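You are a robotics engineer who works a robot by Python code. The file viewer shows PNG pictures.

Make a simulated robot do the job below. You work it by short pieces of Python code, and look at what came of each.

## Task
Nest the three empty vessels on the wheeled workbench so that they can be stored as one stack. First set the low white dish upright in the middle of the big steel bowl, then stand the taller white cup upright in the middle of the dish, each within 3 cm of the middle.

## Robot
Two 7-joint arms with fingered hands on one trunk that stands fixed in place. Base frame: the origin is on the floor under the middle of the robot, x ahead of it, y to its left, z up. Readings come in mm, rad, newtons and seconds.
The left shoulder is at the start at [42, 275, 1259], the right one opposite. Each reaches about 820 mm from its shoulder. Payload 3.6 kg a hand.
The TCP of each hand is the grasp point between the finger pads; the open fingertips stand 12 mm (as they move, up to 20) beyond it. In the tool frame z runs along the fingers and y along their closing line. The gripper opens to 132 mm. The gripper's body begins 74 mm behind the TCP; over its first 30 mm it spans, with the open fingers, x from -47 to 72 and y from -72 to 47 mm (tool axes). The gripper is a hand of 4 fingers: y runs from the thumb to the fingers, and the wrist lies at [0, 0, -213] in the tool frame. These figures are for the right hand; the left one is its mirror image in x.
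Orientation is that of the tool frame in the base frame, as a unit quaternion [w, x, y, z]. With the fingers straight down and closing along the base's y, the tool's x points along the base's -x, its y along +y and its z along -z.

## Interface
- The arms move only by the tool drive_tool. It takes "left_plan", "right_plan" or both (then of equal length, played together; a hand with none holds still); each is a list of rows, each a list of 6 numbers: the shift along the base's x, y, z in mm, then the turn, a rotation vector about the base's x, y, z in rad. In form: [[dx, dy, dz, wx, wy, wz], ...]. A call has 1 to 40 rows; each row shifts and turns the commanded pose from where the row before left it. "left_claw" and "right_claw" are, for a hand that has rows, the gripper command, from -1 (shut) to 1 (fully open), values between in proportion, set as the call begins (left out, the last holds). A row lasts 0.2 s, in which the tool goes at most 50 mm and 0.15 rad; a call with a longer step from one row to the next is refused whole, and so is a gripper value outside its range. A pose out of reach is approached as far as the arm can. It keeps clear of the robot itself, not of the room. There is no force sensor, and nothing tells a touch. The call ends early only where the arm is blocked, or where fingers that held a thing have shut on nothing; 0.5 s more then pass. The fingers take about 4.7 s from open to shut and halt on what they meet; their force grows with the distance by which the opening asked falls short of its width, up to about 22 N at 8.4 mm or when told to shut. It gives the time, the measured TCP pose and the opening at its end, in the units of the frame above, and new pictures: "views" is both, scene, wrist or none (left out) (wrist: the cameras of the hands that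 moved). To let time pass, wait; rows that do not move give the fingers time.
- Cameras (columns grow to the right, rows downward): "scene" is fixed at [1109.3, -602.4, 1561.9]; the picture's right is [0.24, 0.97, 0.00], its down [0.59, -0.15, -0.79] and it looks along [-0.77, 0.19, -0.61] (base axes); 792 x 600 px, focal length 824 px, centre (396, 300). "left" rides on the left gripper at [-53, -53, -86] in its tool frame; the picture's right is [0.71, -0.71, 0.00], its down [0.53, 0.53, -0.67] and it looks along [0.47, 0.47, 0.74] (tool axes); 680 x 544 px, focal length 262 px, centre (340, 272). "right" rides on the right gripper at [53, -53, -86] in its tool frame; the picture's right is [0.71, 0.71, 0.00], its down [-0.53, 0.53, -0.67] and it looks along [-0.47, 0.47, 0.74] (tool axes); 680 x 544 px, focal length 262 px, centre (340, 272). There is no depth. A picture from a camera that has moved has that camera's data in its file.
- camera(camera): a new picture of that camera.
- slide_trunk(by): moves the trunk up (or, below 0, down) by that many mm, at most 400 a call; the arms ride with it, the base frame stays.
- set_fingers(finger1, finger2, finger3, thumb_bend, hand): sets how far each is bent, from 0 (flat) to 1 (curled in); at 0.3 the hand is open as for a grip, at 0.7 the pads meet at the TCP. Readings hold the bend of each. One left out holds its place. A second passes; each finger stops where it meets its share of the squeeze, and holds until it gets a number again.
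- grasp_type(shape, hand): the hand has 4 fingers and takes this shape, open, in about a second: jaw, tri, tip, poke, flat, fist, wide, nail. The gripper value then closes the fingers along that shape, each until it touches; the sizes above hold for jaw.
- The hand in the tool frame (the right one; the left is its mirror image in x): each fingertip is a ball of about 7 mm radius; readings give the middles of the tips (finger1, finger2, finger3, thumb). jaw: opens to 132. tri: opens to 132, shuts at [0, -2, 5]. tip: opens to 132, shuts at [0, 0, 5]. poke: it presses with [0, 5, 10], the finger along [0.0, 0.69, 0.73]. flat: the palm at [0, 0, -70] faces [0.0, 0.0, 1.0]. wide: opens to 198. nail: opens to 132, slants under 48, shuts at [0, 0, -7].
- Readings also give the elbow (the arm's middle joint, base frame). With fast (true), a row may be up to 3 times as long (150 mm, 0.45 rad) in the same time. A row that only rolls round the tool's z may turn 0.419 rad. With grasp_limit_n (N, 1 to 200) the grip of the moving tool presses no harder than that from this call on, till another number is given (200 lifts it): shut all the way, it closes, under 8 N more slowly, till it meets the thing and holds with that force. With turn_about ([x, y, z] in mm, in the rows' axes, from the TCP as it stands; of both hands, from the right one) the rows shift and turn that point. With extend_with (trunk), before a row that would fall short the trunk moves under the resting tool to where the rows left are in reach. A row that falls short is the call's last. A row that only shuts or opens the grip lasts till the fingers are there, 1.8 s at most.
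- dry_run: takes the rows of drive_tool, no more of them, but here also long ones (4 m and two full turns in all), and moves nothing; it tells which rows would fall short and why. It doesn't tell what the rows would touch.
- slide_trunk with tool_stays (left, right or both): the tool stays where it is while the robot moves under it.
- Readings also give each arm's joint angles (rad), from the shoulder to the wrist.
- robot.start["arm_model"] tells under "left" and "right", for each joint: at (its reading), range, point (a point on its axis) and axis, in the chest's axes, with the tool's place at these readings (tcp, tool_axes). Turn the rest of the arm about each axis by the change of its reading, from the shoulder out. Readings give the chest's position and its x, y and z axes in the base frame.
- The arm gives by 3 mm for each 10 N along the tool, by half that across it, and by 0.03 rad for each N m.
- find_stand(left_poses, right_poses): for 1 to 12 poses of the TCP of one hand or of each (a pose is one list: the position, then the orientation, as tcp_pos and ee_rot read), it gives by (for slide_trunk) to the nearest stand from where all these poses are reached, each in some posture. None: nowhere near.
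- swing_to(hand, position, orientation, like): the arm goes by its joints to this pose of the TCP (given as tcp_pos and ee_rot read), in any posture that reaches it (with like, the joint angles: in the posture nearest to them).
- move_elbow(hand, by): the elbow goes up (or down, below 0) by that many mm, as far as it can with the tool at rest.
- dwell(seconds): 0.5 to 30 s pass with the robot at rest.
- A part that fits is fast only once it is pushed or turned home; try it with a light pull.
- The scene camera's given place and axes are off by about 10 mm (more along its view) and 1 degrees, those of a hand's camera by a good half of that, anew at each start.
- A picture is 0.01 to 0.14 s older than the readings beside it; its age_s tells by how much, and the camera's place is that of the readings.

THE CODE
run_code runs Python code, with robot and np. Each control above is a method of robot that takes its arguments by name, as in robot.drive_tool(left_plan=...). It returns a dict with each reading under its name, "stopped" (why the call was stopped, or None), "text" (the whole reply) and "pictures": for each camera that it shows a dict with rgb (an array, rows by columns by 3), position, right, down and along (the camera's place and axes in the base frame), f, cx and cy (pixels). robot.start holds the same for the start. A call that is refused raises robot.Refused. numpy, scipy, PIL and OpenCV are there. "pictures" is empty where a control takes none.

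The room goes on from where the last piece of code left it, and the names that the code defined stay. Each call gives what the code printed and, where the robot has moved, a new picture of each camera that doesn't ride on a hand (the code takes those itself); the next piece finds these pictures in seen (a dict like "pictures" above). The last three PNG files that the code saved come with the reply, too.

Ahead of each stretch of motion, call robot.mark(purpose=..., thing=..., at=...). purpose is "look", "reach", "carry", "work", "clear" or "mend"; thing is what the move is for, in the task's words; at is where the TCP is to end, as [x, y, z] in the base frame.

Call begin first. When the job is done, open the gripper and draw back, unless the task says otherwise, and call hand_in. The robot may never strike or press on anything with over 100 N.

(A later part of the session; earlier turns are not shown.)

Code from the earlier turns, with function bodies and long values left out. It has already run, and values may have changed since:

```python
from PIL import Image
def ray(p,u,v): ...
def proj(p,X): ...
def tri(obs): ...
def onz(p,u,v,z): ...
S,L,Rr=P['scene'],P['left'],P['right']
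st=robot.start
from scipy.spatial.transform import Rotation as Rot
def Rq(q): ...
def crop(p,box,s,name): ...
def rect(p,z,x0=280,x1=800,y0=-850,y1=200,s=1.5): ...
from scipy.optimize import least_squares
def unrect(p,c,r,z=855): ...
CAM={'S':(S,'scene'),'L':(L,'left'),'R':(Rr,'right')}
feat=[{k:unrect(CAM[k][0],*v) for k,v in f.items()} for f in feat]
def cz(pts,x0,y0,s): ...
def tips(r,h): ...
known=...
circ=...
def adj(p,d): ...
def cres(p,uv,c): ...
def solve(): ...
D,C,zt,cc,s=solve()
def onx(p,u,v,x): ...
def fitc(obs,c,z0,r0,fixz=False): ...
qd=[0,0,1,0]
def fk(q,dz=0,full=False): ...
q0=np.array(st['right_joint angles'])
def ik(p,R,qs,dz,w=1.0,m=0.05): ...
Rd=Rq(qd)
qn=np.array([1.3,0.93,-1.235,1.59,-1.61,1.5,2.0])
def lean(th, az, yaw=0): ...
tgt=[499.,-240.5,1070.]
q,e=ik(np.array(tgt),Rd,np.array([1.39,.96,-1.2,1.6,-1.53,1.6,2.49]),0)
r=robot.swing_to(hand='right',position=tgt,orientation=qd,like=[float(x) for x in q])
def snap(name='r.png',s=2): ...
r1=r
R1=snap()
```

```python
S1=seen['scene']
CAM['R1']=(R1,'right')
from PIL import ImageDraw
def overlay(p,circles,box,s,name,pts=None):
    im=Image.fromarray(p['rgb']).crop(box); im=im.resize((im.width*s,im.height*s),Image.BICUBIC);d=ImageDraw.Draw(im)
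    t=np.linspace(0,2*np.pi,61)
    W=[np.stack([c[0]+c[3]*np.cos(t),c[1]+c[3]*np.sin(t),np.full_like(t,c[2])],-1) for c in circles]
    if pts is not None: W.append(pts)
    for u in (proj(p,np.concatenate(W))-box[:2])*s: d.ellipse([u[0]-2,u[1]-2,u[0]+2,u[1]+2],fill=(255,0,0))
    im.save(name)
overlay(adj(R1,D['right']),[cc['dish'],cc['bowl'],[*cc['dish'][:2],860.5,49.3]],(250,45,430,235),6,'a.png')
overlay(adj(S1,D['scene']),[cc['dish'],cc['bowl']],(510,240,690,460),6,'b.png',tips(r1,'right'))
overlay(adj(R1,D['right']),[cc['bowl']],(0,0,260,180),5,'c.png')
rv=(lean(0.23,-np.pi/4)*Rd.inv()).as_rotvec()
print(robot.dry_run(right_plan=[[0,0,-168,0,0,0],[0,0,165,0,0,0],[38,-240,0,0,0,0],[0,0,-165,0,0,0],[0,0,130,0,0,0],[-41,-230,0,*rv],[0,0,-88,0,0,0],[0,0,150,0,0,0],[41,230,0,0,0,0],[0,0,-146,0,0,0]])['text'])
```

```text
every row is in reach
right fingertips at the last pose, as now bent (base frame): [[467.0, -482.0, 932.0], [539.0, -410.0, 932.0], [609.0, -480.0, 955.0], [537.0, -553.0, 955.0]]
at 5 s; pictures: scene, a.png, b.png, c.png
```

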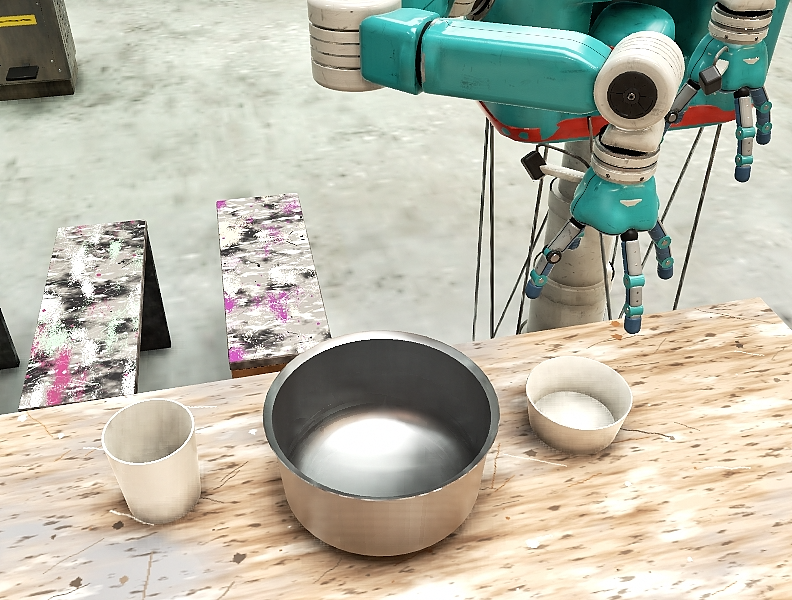

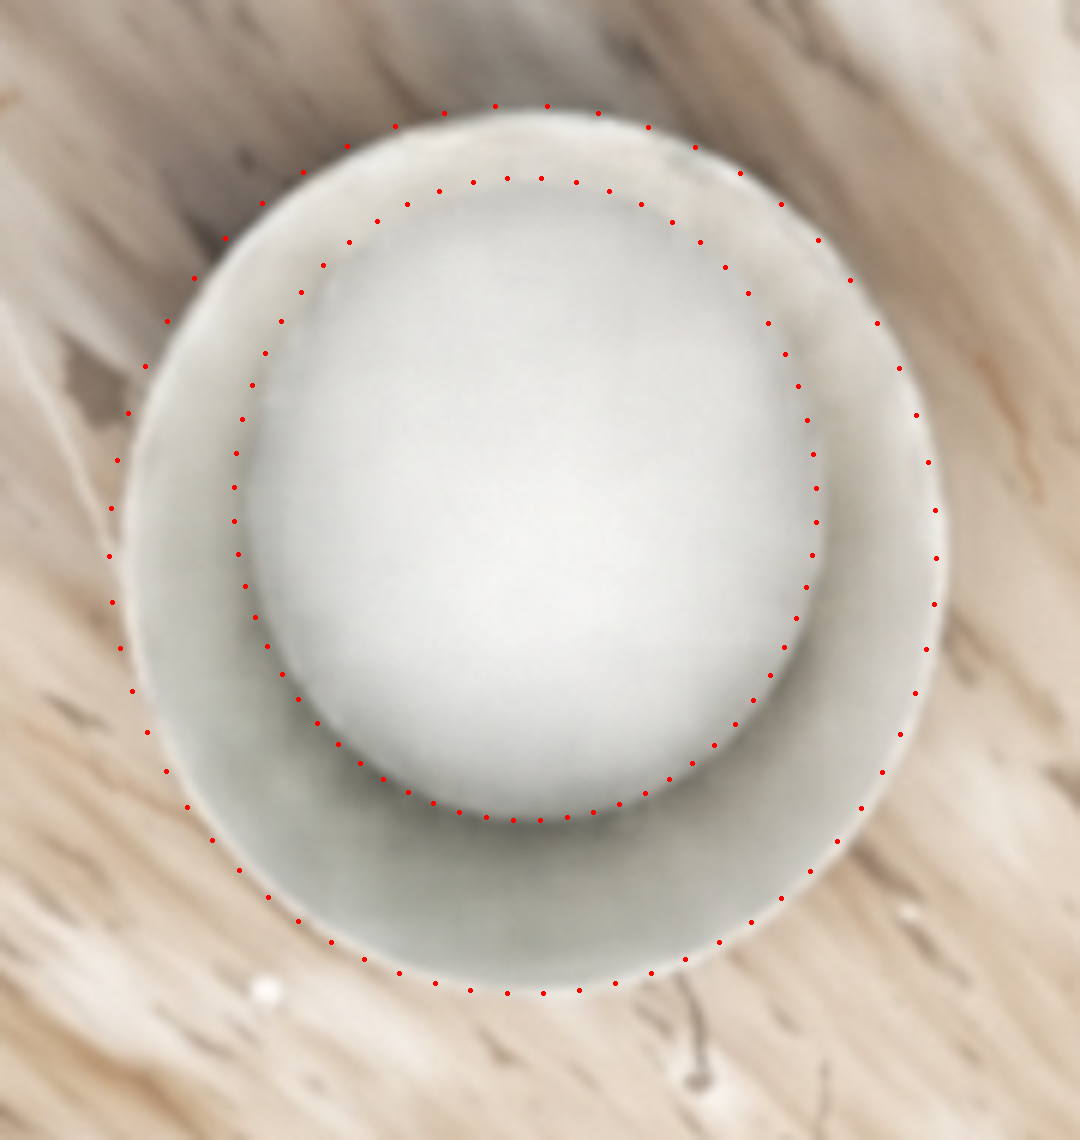

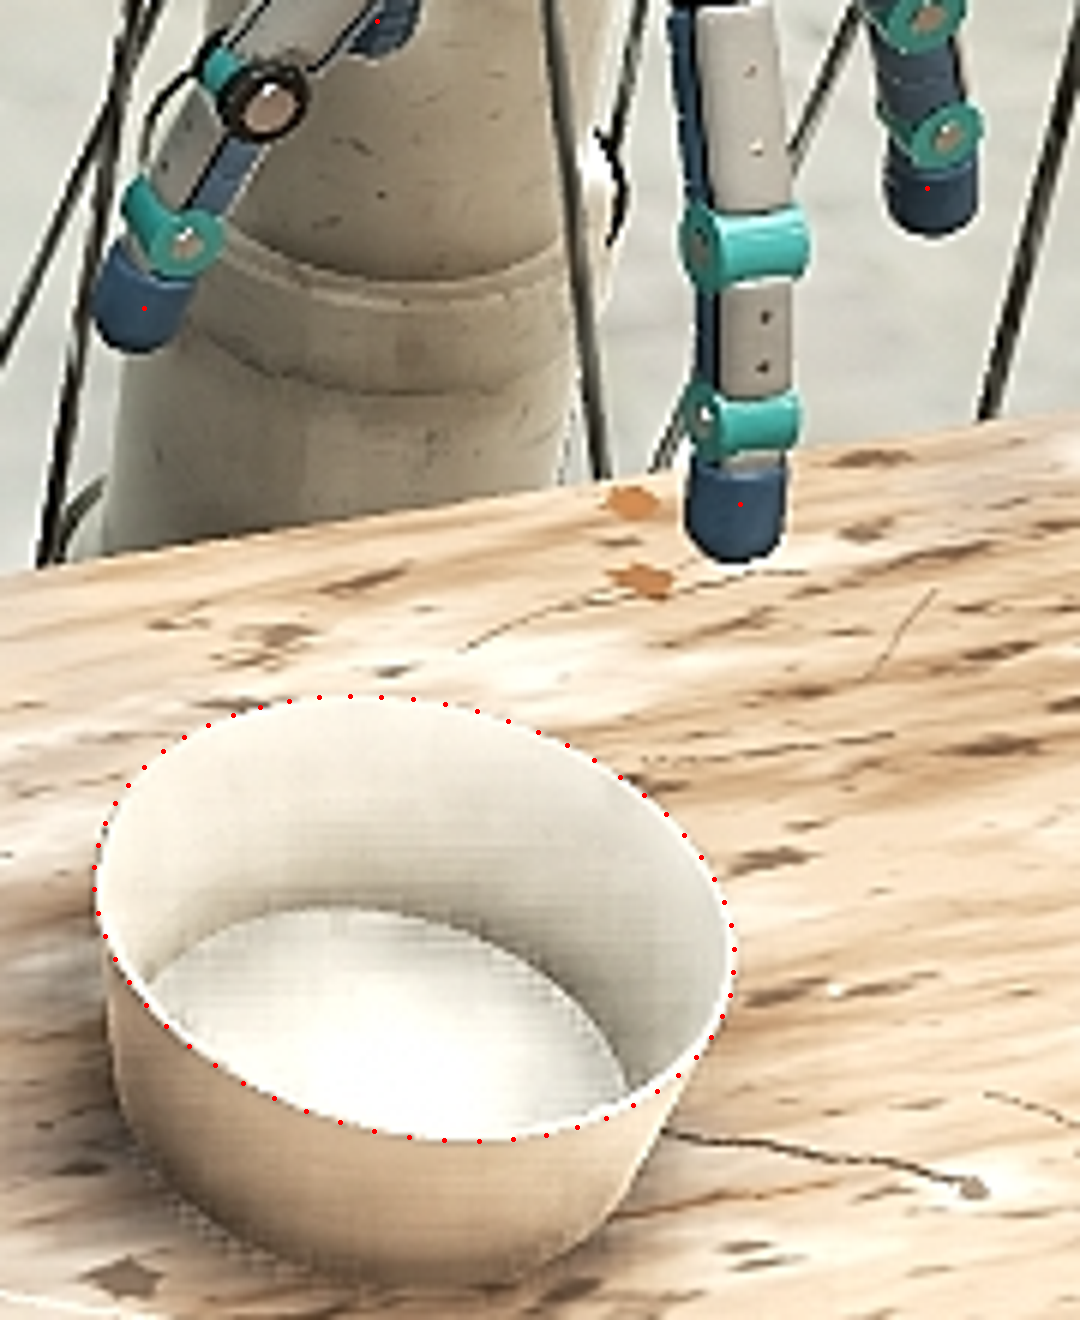

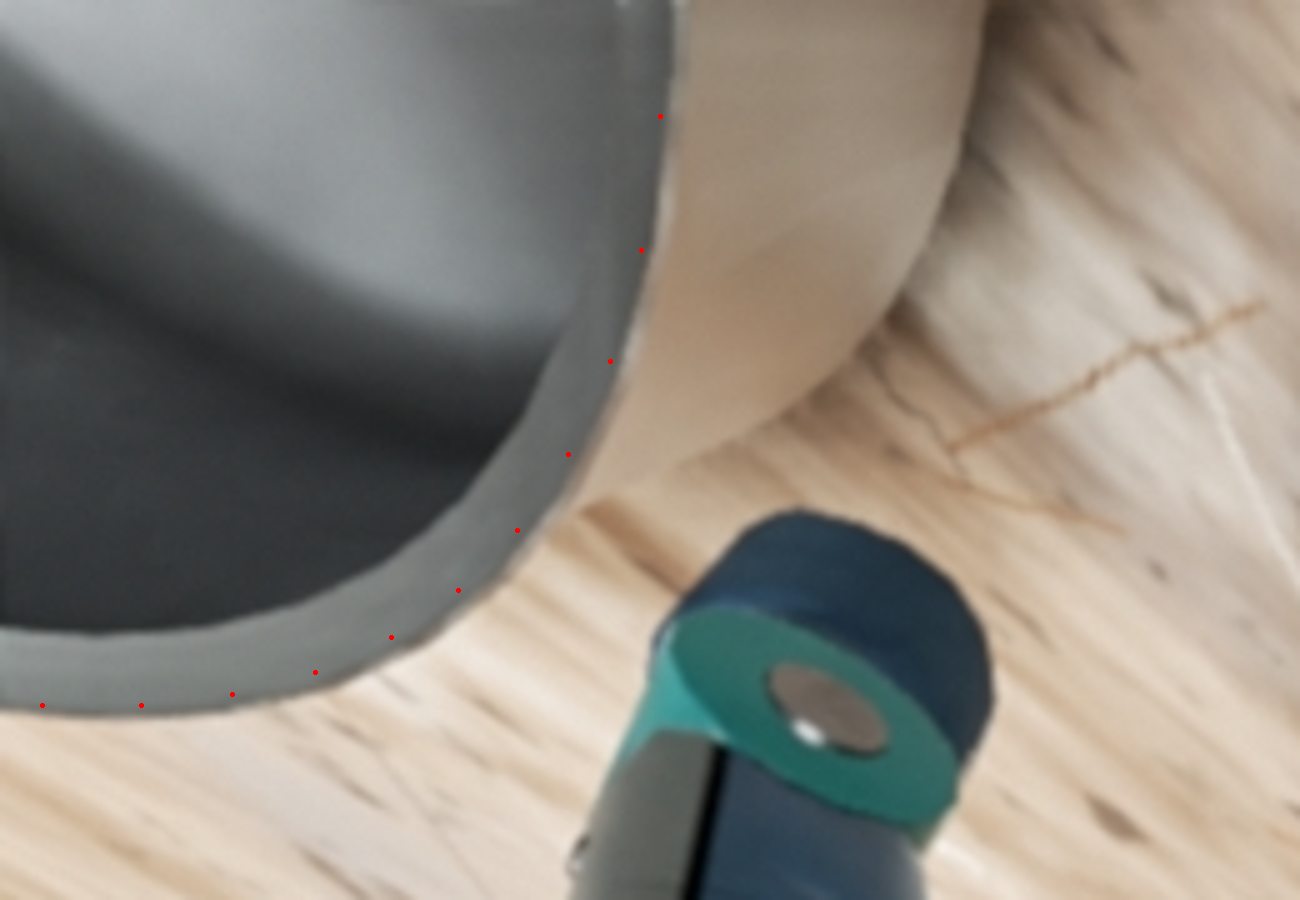

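```python
circ['dish'].append(('R1',cz([(121,556),(140,410),(200,280),(305,175),(445,117),(545,109),(650,127),(785,205),(885,320),(938,460),(950,558),(925,697),(845,848),(725,948),(545,1000),(400,972),(270,893),(160,730)],250,45,6)))
circ['bowl'].append(('R1',cz([(690,10),(679,170),(637,370),(570,505),(500,583),(420,645),(330,688),(200,712),(60,717)],0,0,5)))
feat[2]['R1']=np.array([1091,227])/2;feat[6]['R1']=np.array([1214,483])/2
feat[7]['R1']=cz([266,991],250,45,6);feat[9]['R1']=cz([699,1082],250,45,6);feat[10]['R1']=cz([103,385],250,45,6)
known.append(('S',tips(r1,'right')[1:],cz([(932,192),(736,513),(139,308)],510,240,6),1.))
D,C,zt,cc,s=solve()
```

```text
rms 0.5479230655296036 max 2.2374003155116498
{'scene': array([-2.068, -5.976, -8.714, -0.007, -0.006, -0.012]), 'left': array([-5.693, -0.573, -1.83 , -0.002,  0.   ,  0.005]), 'right': array([ 0.807, -0.351,  2.004,  0.005,  0.005, -0.005])}
z 857.1456947028179 1.3181754649198085
dish [ 498.69  -239.683  907.675   60.445] [1.023 0.74  1.152 0.257]
cup [ 498.505 -711.288  957.542   45.723] [1.492 0.965 1.227 0.324]
bowl [ 538.482 -479.807  977.713  117.787] [1.131 0.698 0.986 0.277]
at 5 s; pictures: none, as the robot has not moved
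```

```python
def ease(n):
    t=np.linspace(0,1,n+1);return 3*t**2-2*t**3
def line(d,n): return [[*(np.array(d,float)*k),0,0,0] for k in np.diff(ease(n))]
def show(r):
    print('stopped',r['stopped'],'t',r['time'])
    for k in r:
        if k.startswith('right'):print(' ',k,r[k])
d=np.array([498.7,-239.5,903.5])-r1['right_tcp_pos']
r=r2=robot.drive_tool(right_plan=line(d,10));show(r)
R2=snap()
S2=robot.camera(camera='scene')['pictures']['scene']
overlay(adj(S2,D['scene']),[cc['dish']],(490,300,670,470),6,'b.png',tips(r,'right'))
overlay(adj(R2,D['right']),[cc['dish']],(0,0,680,544),2,'r.png',tips(r,'right'))
```

```text
stopped None t 7.0
  right_tcp_pos [497.7, -239.4, 904.0]
  right_ee_rot [0.001, 0.001, 1.0, 0.001]
  right_grip_width 131.9
  right_shape jaw
  right_bend [0.3, 0.3, 0.3, 0.3]
  right_fingertips [[71.8, -0.1, 5.4], [0.5, 72.0, 4.6], [-72.0, 0.3, 3.7], [0.3, -73.1, 5.1]]
  right_joint angles [1.162, 0.848, -1.304, 1.52, -1.74, 1.353, 2.477]
  right_elbow [302.3, -443.0, 1183.2]
  right joints allow a turn about the tool's z of [0.524, -5.411]
at 7 s; pictures: scene, b.png, r.png
```

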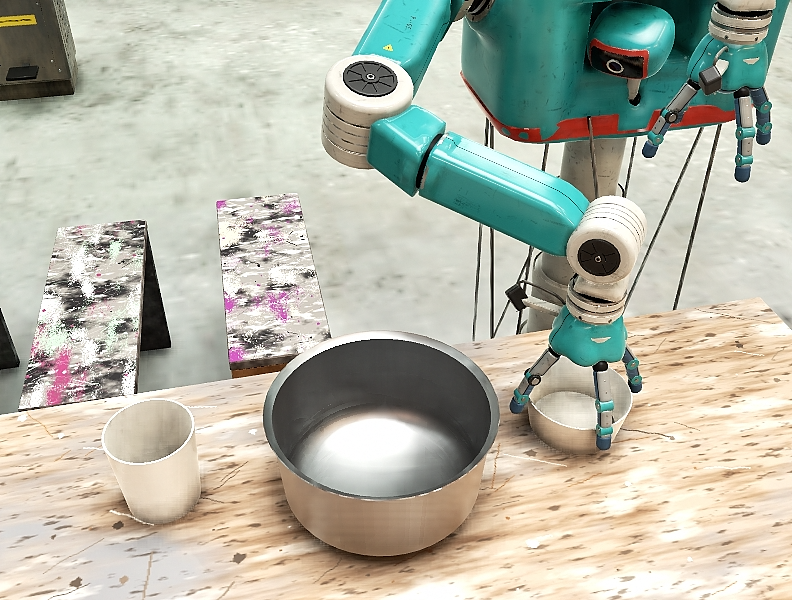

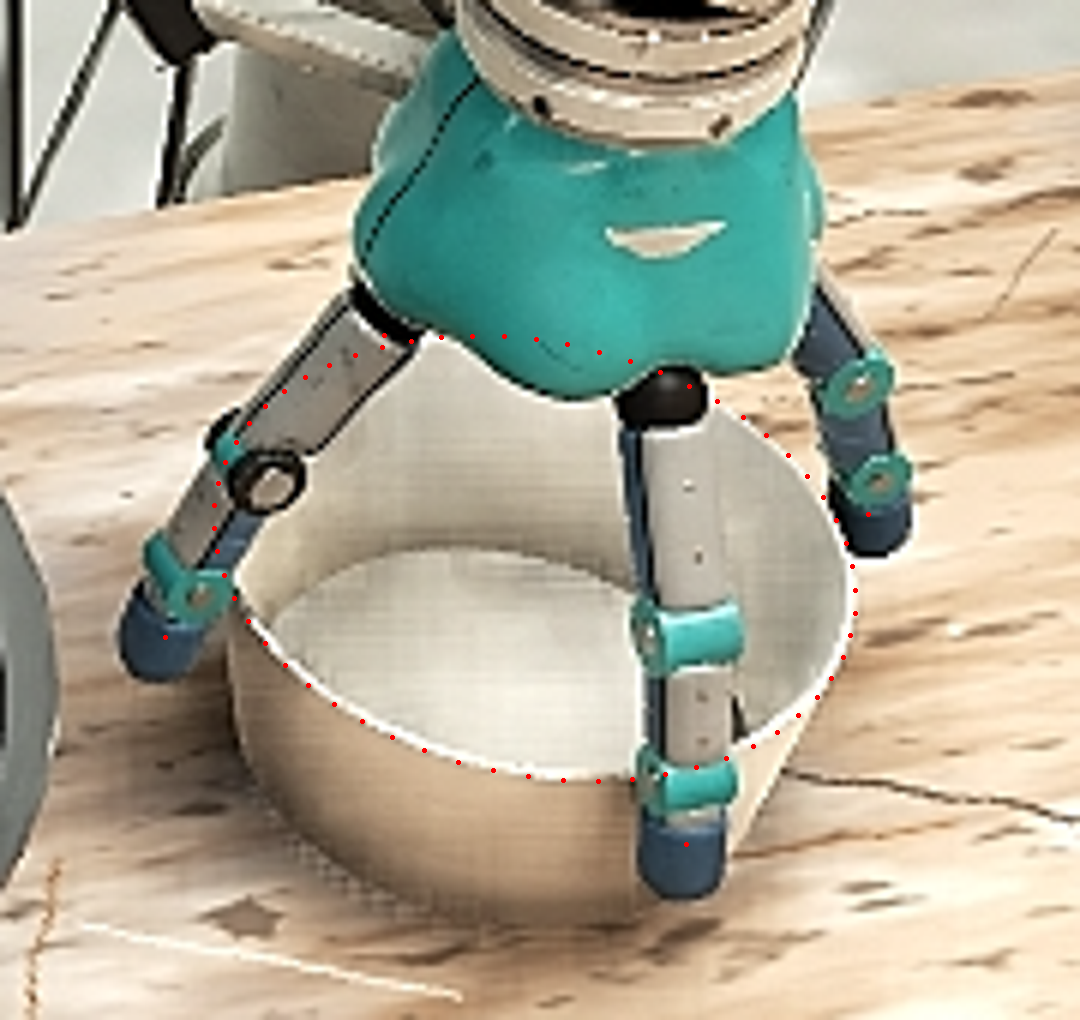

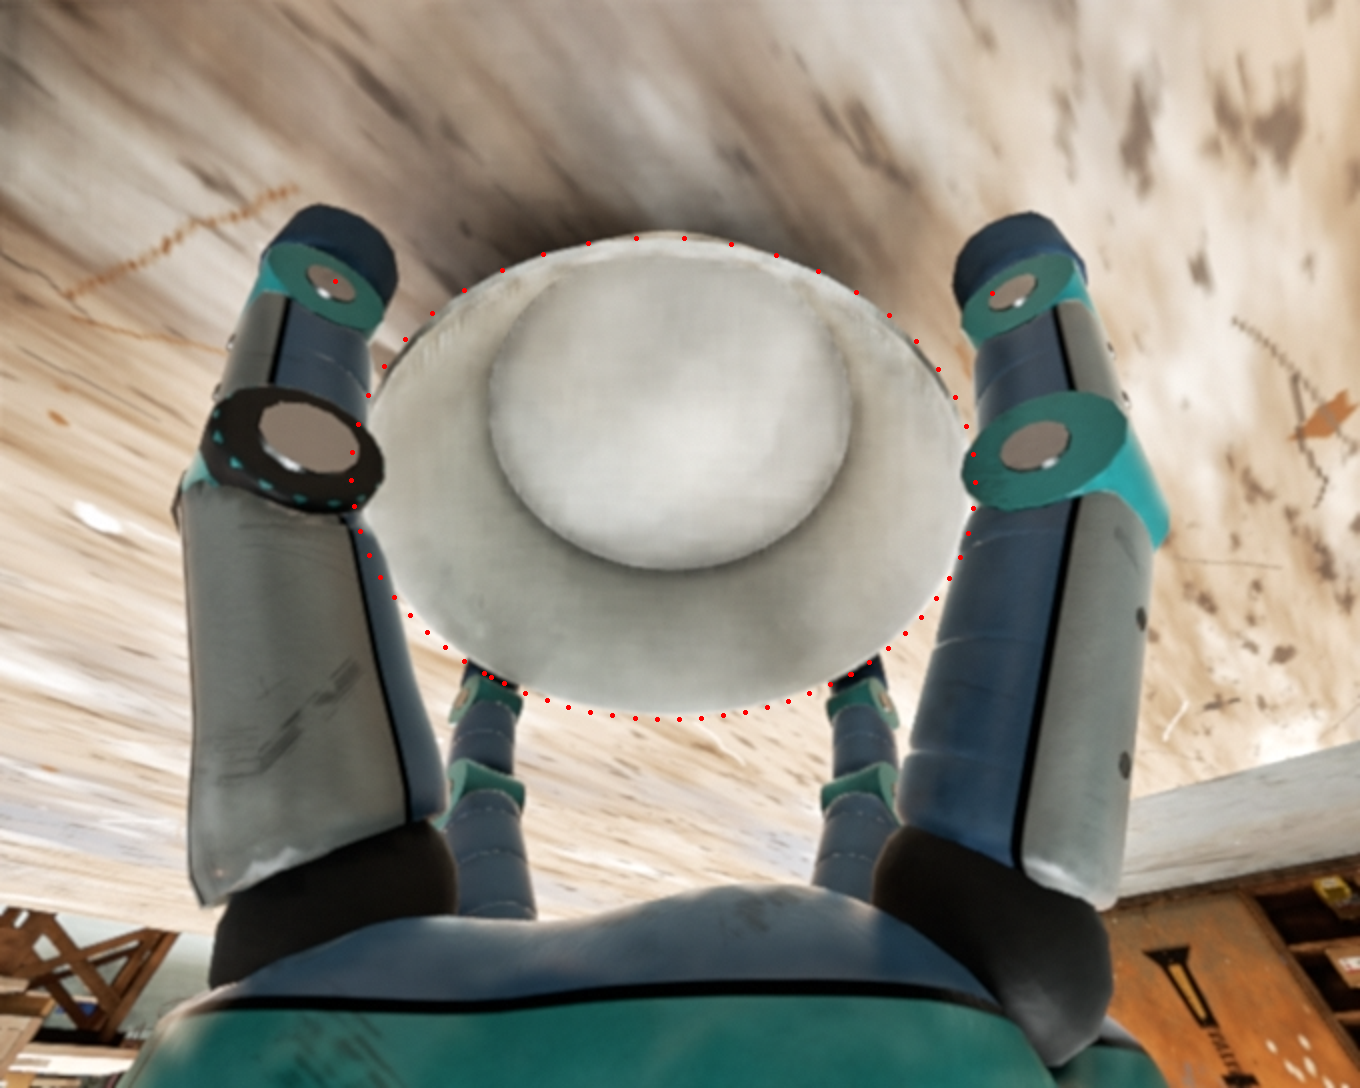

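```python
r=r3=robot.drive_tool(right_plan=[[0,0,0,0,0,0]],right_claw=-1,grasp_limit_n=15);print(r['text'])
R3=snap()
S3=robot.camera(camera='scene')['pictures']['scene']
overlay(adj(S3,D['scene']),[cc['dish']],(490,270,670,470),6,'b.png',tips(r,'right'))
overlay(adj(R3,D['right']),[cc['dish']],(0,0,680,544),2,'r.png',tips(r,'right'))
```

```text
time: 8.7
left_tcp_pos: [351.7, -47.5, 1128.5]
left_ee_rot: [-0.001, 0.0, 1.0, 0.0]
left_grip_width: 132.1
left_shape: jaw
left_bend: [0.3, 0.3, 0.3, 0.3]
left_fingertips: [[-73.4, 0.1, 4.5], [-0.3, 72.4, 5.6], [72.3, 0.1, 6.1], [0.5, -73.3, 4.6]]
left_joint angles: [1.794, 0.353, -1.227, 1.627, -1.347, 1.606, 0.08]
left_elbow: [346.9, 239.4, 1326.4]
right_tcp_pos: [497.7, -239.3, 904.3]
right_ee_rot: [0.001, 0.001, 1.0, 0.001]
right_grip_width: 111.2
right_shape: jaw
right_bend: [0.39, 0.37, 0.36, 0.36]
right_fingertips: [[57.4, -0.8, 6.6], [0.1, 62.1, 5.9], [-61.4, 0.2, 5.1], [-0.5, -61.7, 4.7]]
right_joint angles: [1.162, 0.848, -1.304, 1.52, -1.74, 1.353, 2.478]
right_elbow: [302.1, -443.7, 1185.7]
right joints allow a turn about the tool's z of: [0.524, -5.411]
trunk travel left (down, up): [-511.0, 164.0]
chest position: [1.7, 0.2, 1233.6]
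chest axes: [[1.0, -0.0001, -0.0095], [0.0001, 1.0, 0.0001], [0.0095, -0.0001, 1.0]]
at 9 s; pictures: scene, b.png, r.png
```

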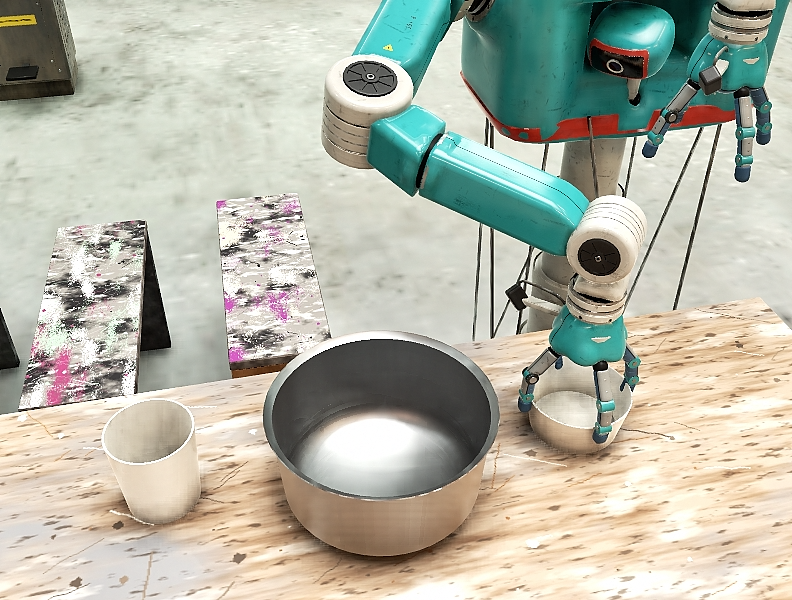

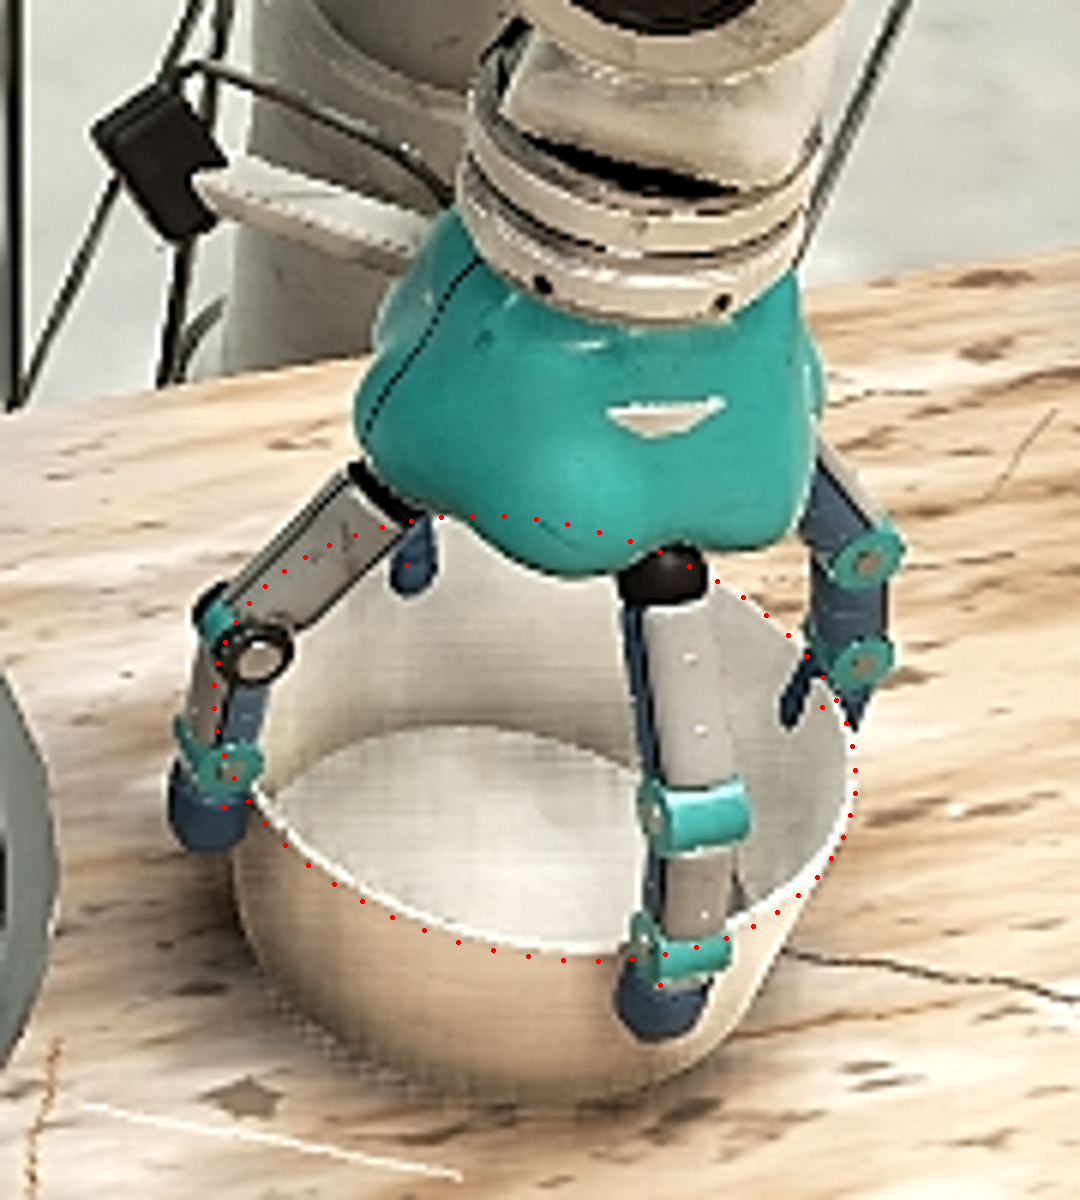

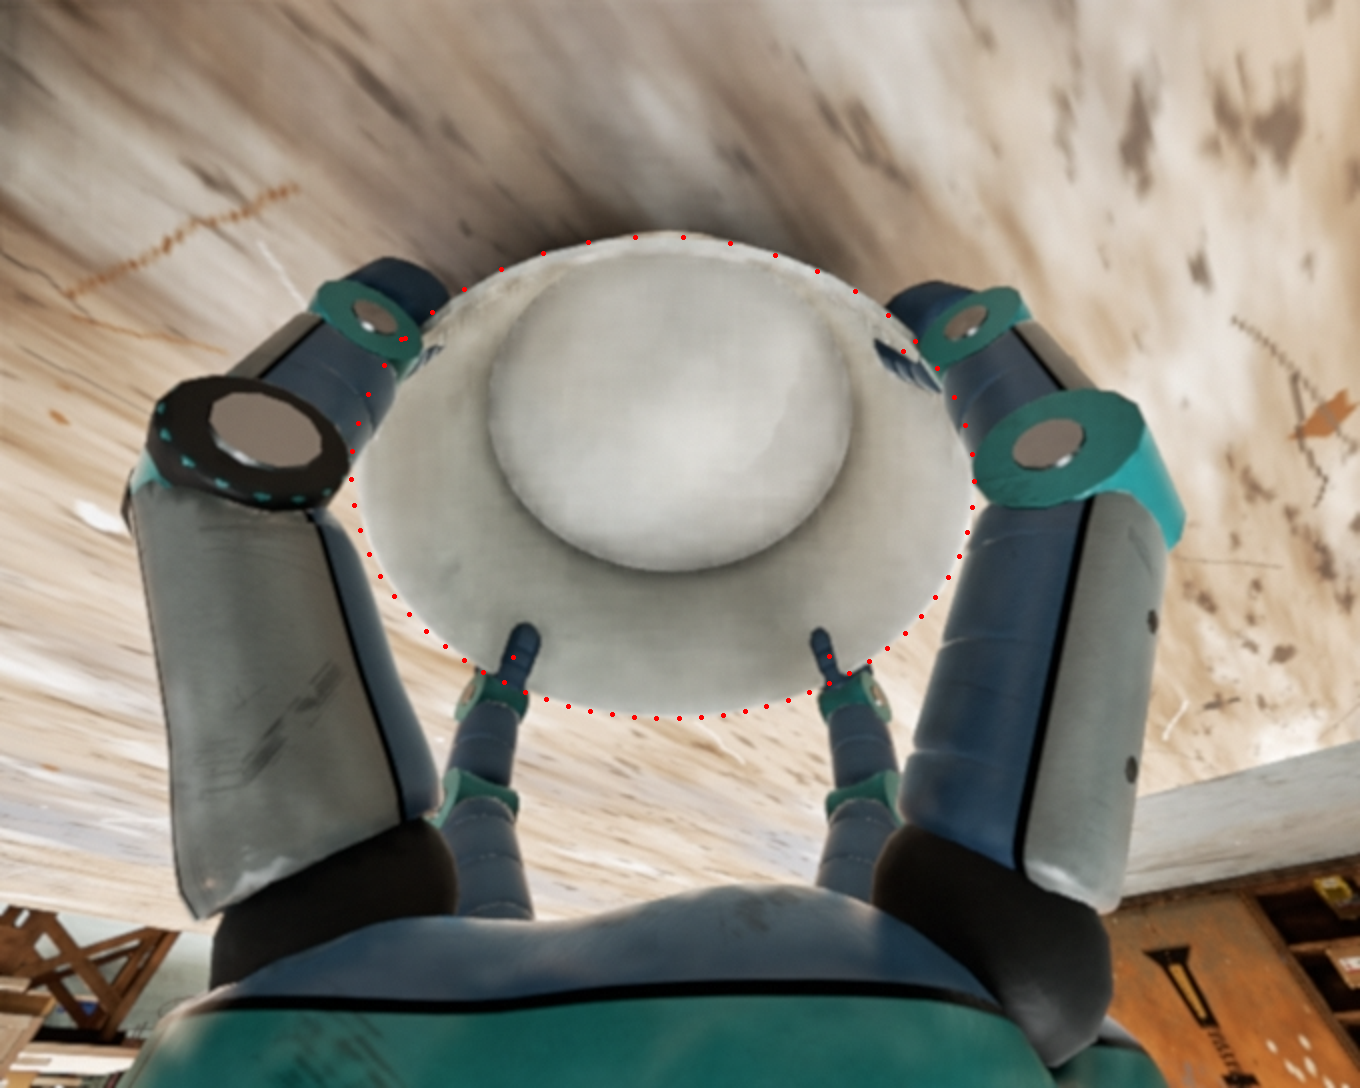

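```python
robot.mark(purpose='carry',thing='low white dish',at=[538.5,-480,907])
r=r4=robot.drive_tool(right_plan=line([0,0,60],5));show(r)
R4=snap()
S4=robot.camera(camera='scene')['pictures']['scene']
def held(r,c,rg): return np.r_[c[:3]+np.array(r['right_tcp_pos'])-rg['right_tcp_pos'],c[3]]
overlay(adj(S4,D['scene']),[held(r,cc['dish'],r3)],(490,250,680,470),5,'b.png',tips(r,'right'))
overlay(adj(R4,D['right']),[held(r,cc['dish'],r3)],(0,0,680,544),2,'r.png',tips(r,'right'))
```

```text
stopped None t 10.0
  right_tcp_pos [499.0, -239.5, 963.2]
  right_ee_rot [0.001, 0.001, 1.0, 0.0]
  right_grip_width 110.6
  right_shape jaw
  right_bend [0.39, 0.37, 0.36, 0.37]
  right_fingertips [[57.4, -0.8, 6.6], [0.1, 62.1, 5.9], [-61.4, 0.2, 5.1], [-0.5, -61.7, 4.7]]
  right_joint angles [1.241, 0.906, -1.253, 1.587, -1.667, 1.45, 2.496]
  right_elbow [300.8, -449.4, 1213.1]
  right joints allow a turn about the tool's z of [0.524, -5.411]
at 10 s; pictures: scene, b.png, r.png
```

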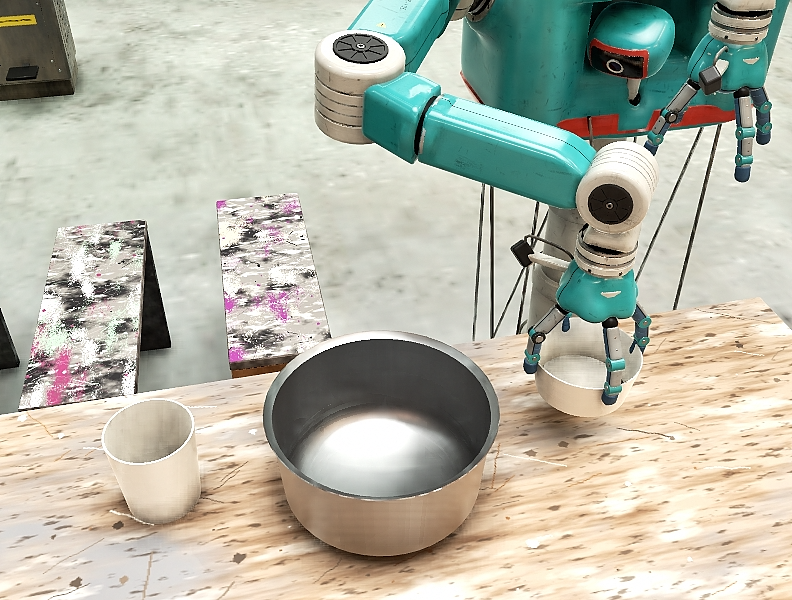

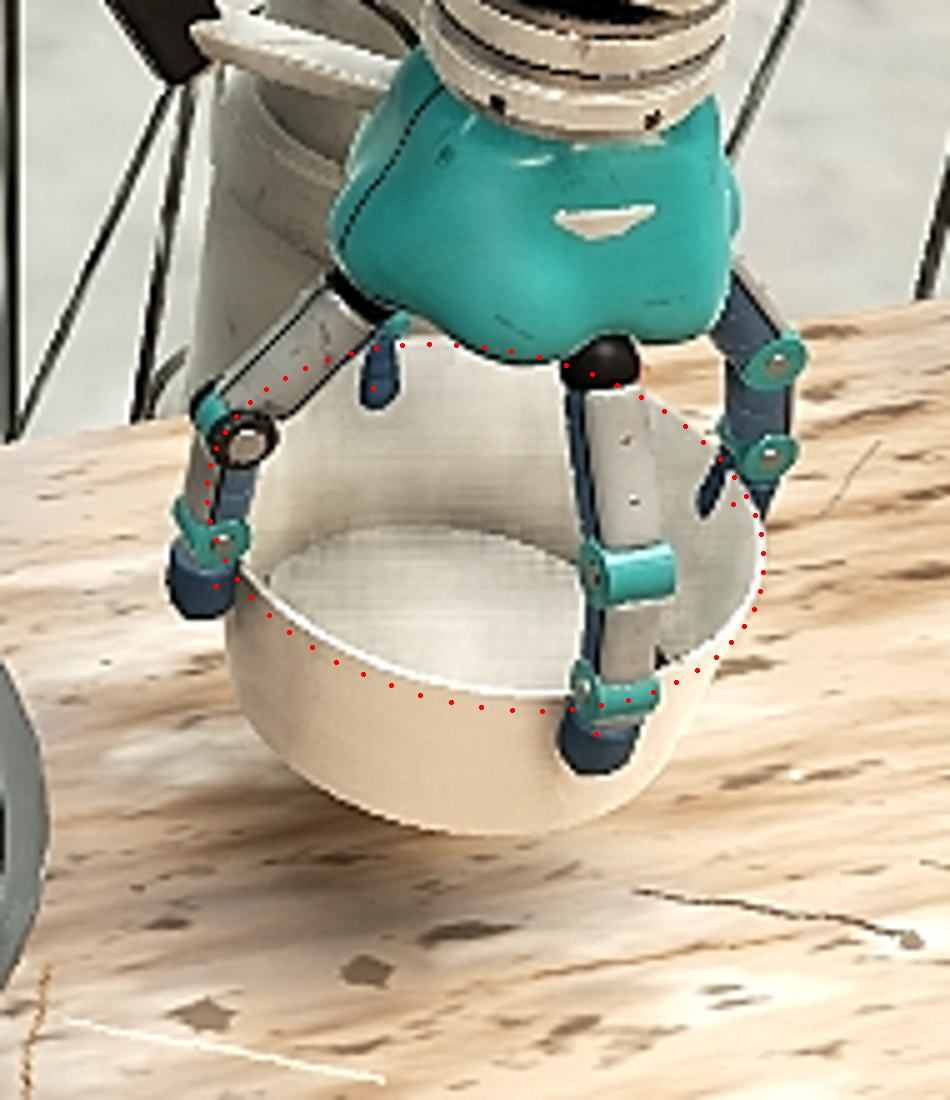

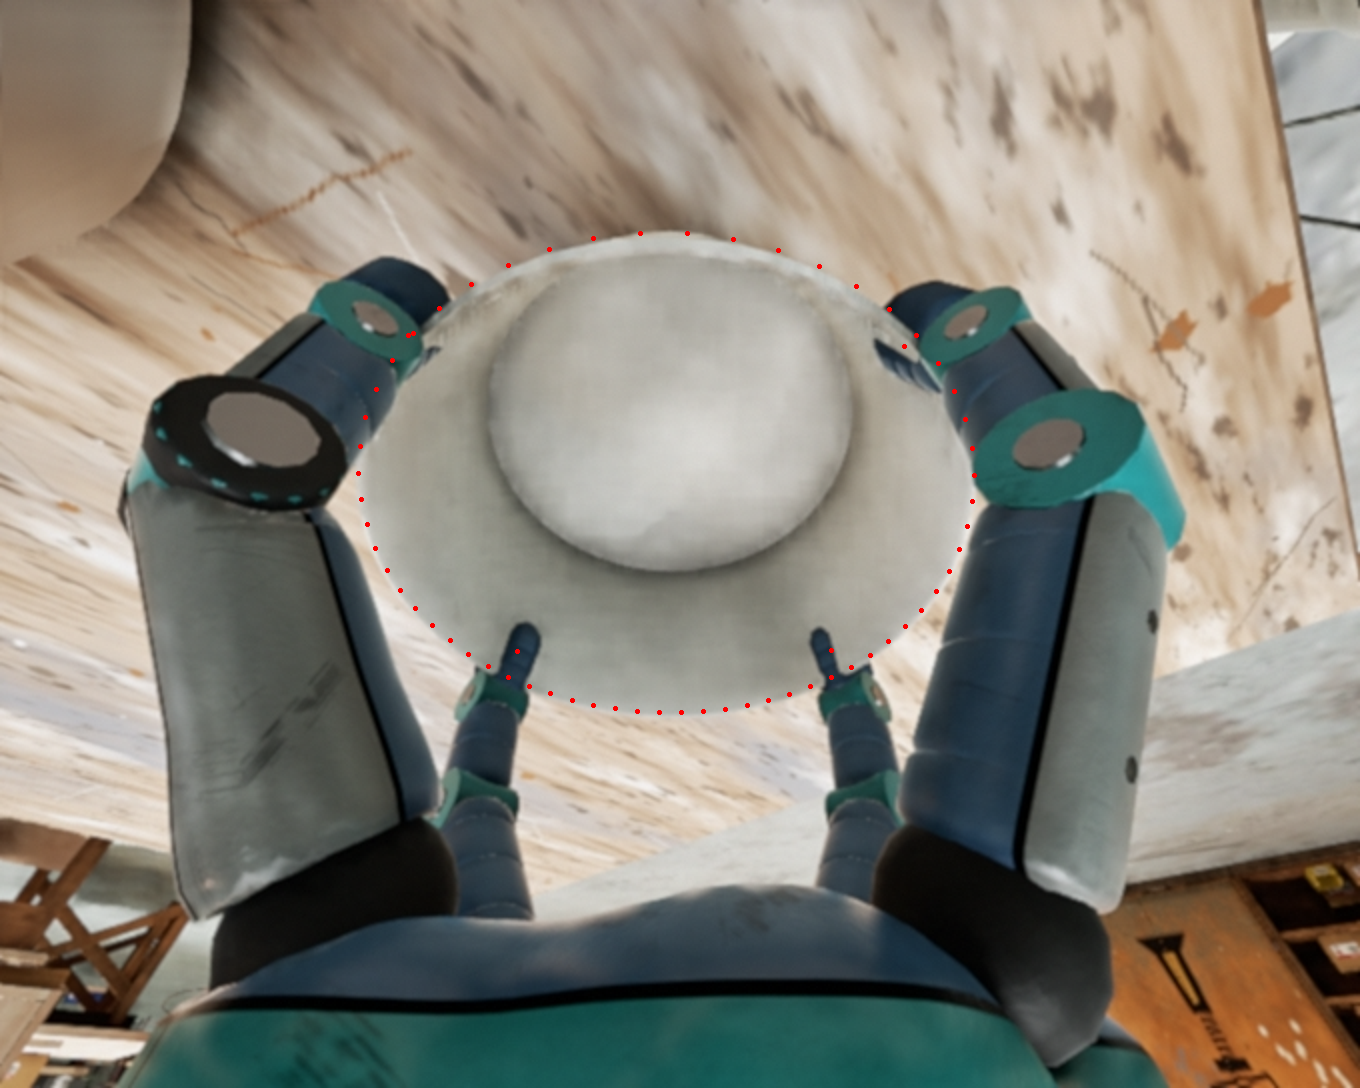

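```python
from scipy.interpolate import BSpline
def curve(ctrl,n,rv=None,rfrac=(0,1)):
    ctrl=np.array(ctrl,float);k=2;m=len(ctrl)
    kn=np.r_[[0]*k,np.linspace(0,1,m-k+1),[1]*k]
    X=BSpline(kn,ctrl,k)(np.linspace(0,1,600));sl=np.r_[0,np.cumsum(np.linalg.norm(np.diff(X,axis=0),axis=1))]
    e=ease(n);Pp=np.stack([np.interp(e*sl[-1],sl,X[:,i]) for i in range(3)],-1)
    u=np.clip((e-rfrac[0])/(rfrac[1]-rfrac[0]),0,1)
    W=np.outer(np.diff(u),np.zeros(3) if rv is None else rv)
    return np.hstack([np.diff(Pp,axis=0),W]).tolist(),Pp
p=np.array(r4['right_tcp_pos'])
plan,Pp=curve([p,[p[0],p[1],1068],[519,-360,1068],[538.5,-480,1068],[538.5,-480,990],[538.5,-480,922]],20)
print(Pp.round(),np.linalg.norm(np.array(plan)[:,:3],axis=1).max())
dr=robot.dry_run(right_plan=plan)['text'];print(dr)
if dr.startswith('every'):
    r=r5=robot.drive_tool(right_plan=plan);show(r)
    R5=snap();S5=robot.camera(camera='scene')['pictures']['scene']
    overlay(adj(S5,D['scene']),[held(r,cc['dish'],r3),cc['bowl']],(250,280,520,570),4,'b.png',tips(r,'right'))
    overlay(adj(R5,D['right']),[held(r,cc['dish'],r3),cc['bowl']],(0,0,680,544),2,'r.png',tips(r,'right'))
```

```text
[[ 499. -240.  963.]
 [ 499. -240.  966.]
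 [ 499. -240.  976.]
 [ 499. -241.  990.]
 [ 500. -243. 1009.]
 [ 501. -250. 1032.]
 [ 503. -264. 1054.]
 [ 507. -289. 1067.]
 [ 512. -320. 1068.]
 [ 518. -353. 1068.]
 [ 523. -386. 1068.]
 [ 529. -419. 1068.]
 [ 534. -451. 1064.]
 [ 538. -476. 1047.]
 [ 538. -480. 1019.]
 [ 538. -480.  992.]
 [ 538. -480.  968.]
 [ 538. -480.  949.]
 [ 538. -480.  935.]
 [ 538. -480.  925.]
 [ 538. -480.  922.]] 33.41983652049322
every row is in reach
right fingertips at the last pose, as now bent (base frame): [[480.0, -480.0, 916.0], [538.0, -418.0, 916.0], [600.0, -480.0, 917.0], [538.0, -542.0, 917.0]]
stopped None t 14.5
  right_tcp_pos [537.7, -479.3, 922.3]
  right_ee_rot [0.001, 0.001, 1.0, 0.001]
  right_grip_width 109.5
  right_shape jaw
  right_bend [0.4, 0.37, 0.36, 0.37]
  right_fingertips [[56.3, -0.8, 5.9], [0.2, 61.5, 5.9], [-63.2, -0.3, 4.7], [0.1, -61.1, 5.4]]
  right_joint angles [1.073, 1.08, -1.19, 1.061, -1.585, 1.346, 1.756]
  right_elbow [254.4, -502.5, 1199.8]
  right joints allow a turn about the tool's z of [1.222, -4.712]
at 14 s; pictures: scene, b.png, r.png
```

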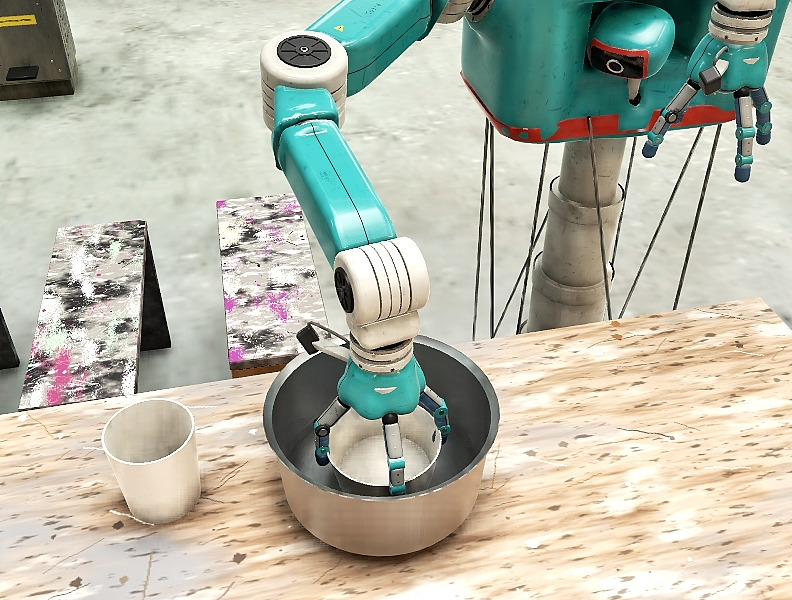

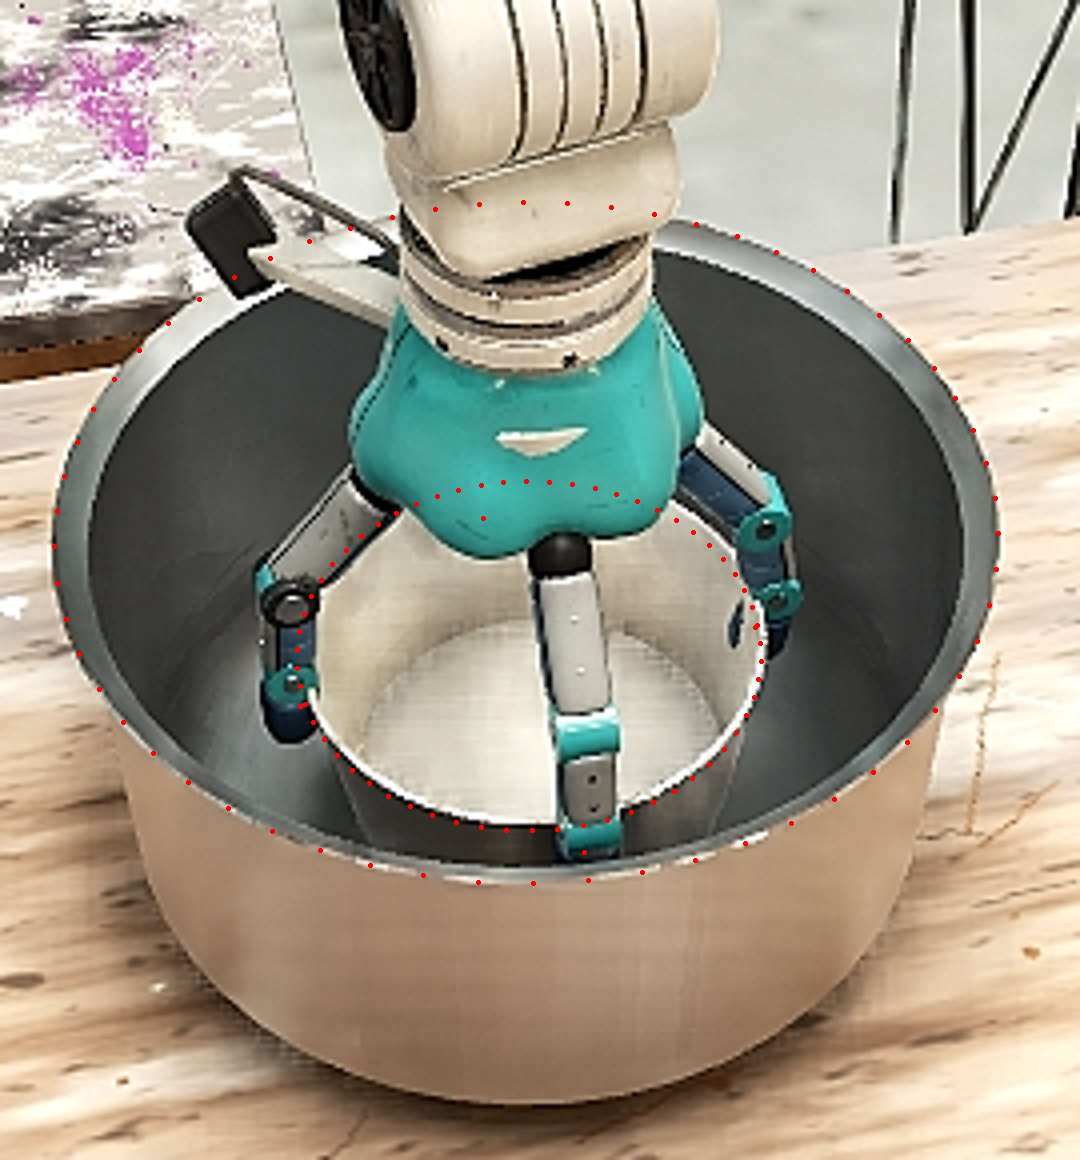

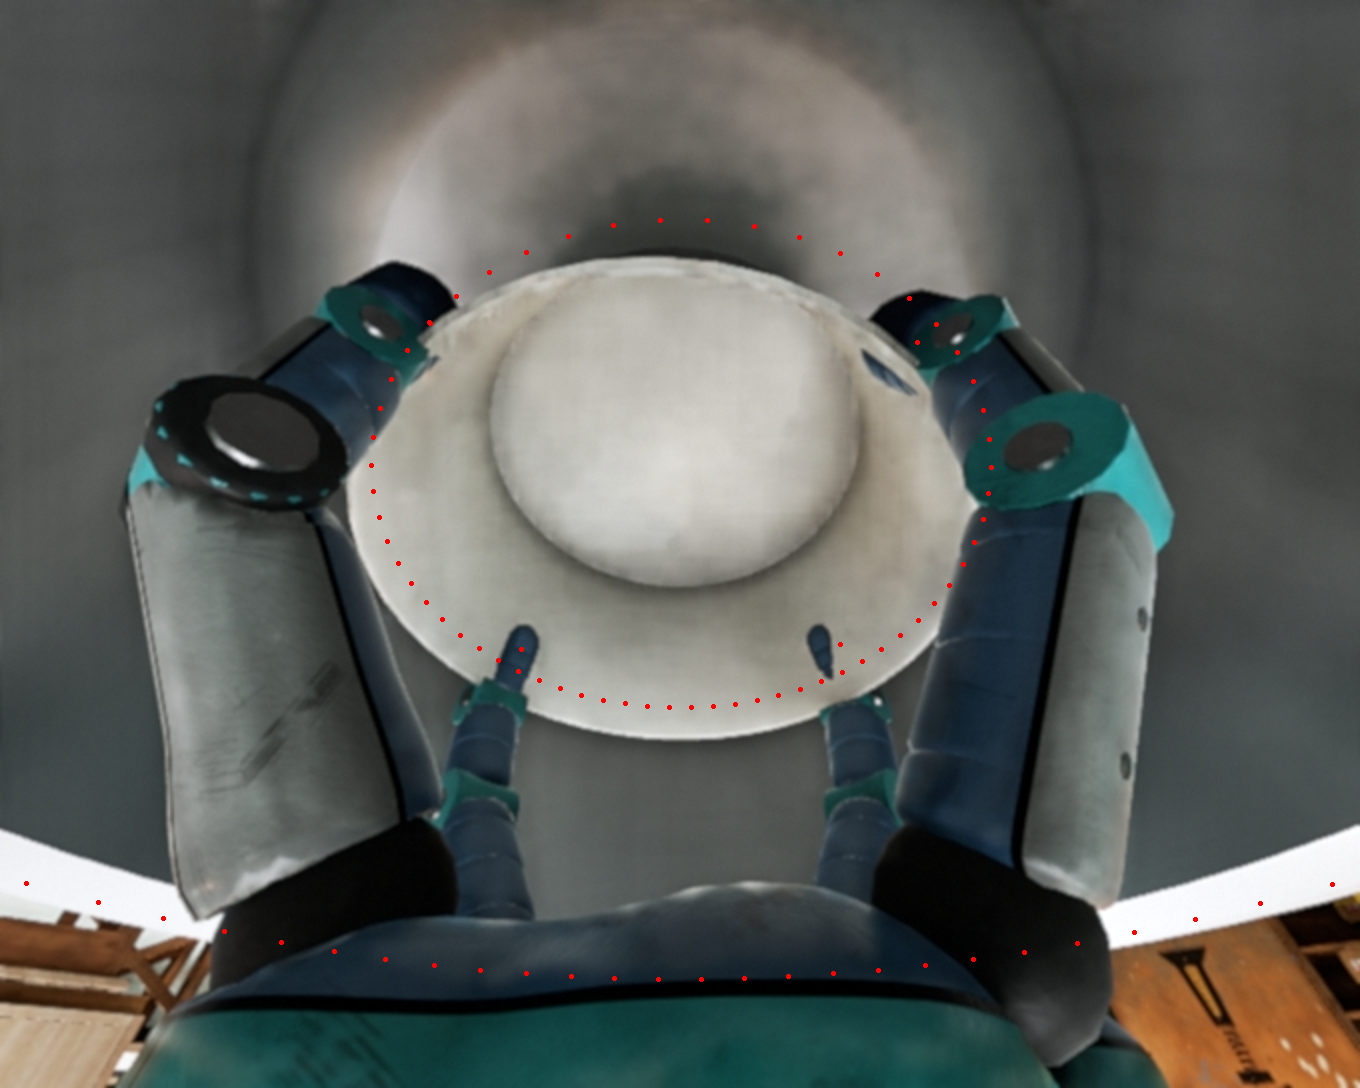

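```python
rr=robot.camera(camera='right');print(rr['text']);R5b=rr['pictures']['right']
for p,r_ in [(Rr,st),(R1,r1),(R2,r2),(R3,r3),(R4,r4),(R5,r5),(R5b,r5)]:
    print(p['position'],p['position']-r_['right_tcp_pos'],p['along'],p['right'])
def fit3(obs,c0,R):
    t=np.linspace(0,2*np.pi,721)
    def f(x):
        W=Rot.from_rotvec([x[3],x[4],0]).apply(np.stack([R*np.cos(t),R*np.sin(t),0*t],-1))+x[:3]
        out=[]
        for p,uv in obs:
            U=proj(p,W)
            for u in uv:
                i=np.argmin(((U[:-1]-u)**2).sum(1));e=U[i+1]-U[i];e/=np.linalg.norm(e)
                out.append(e[0]*(u-U[i])[1]-e[1]*(u-U[i])[0])
        return np.array(out)
    s=least_squares(f,np.r_[c0,0,0],x_scale=[1,1,1,.02,.02]);return s.x,np.sqrt(np.mean(s.fun**2))
crop(R4,(160,100,520,390),4,'a.png');crop(R5b,(160,100,520,390),4,'b.png')
```

```text
taken
[ 327.8 -517.8 1268. ] [-53.  -53.   85.9] [ 0.475  0.471 -0.743] [-0.705  0.709 -0.001]
[ 445.9 -293.2 1155.4] [-53.7 -53.   85. ] [ 0.474  0.473 -0.742] [-0.706  0.708  0.001]
[ 443.  -293.1  987.8] [-54.7 -53.7  83.8] [ 0.472  0.472 -0.745] [-0.706  0.708  0.001]
[ 442.9 -293.   988. ] [-54.8 -53.7  83.7] [ 0.472  0.472 -0.744] [-0.706  0.708  0.001]
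[ 444.6 -293.5 1048.5] [-54.4 -54.   85.3] [ 0.474  0.472 -0.744] [-0.705  0.709  0.   ]
[ 486.1 -534.3 1008. ] [-51.6 -55.   85.7] [ 0.475  0.473 -0.742] [-0.705  0.709 -0.   ]
[ 486.1 -534.3 1008. ] [-51.6 -55.   85.7] [ 0.475  0.473 -0.742] [-0.705  0.709 -0.   ]
at 14 s; pictures: a.png, b.png
```

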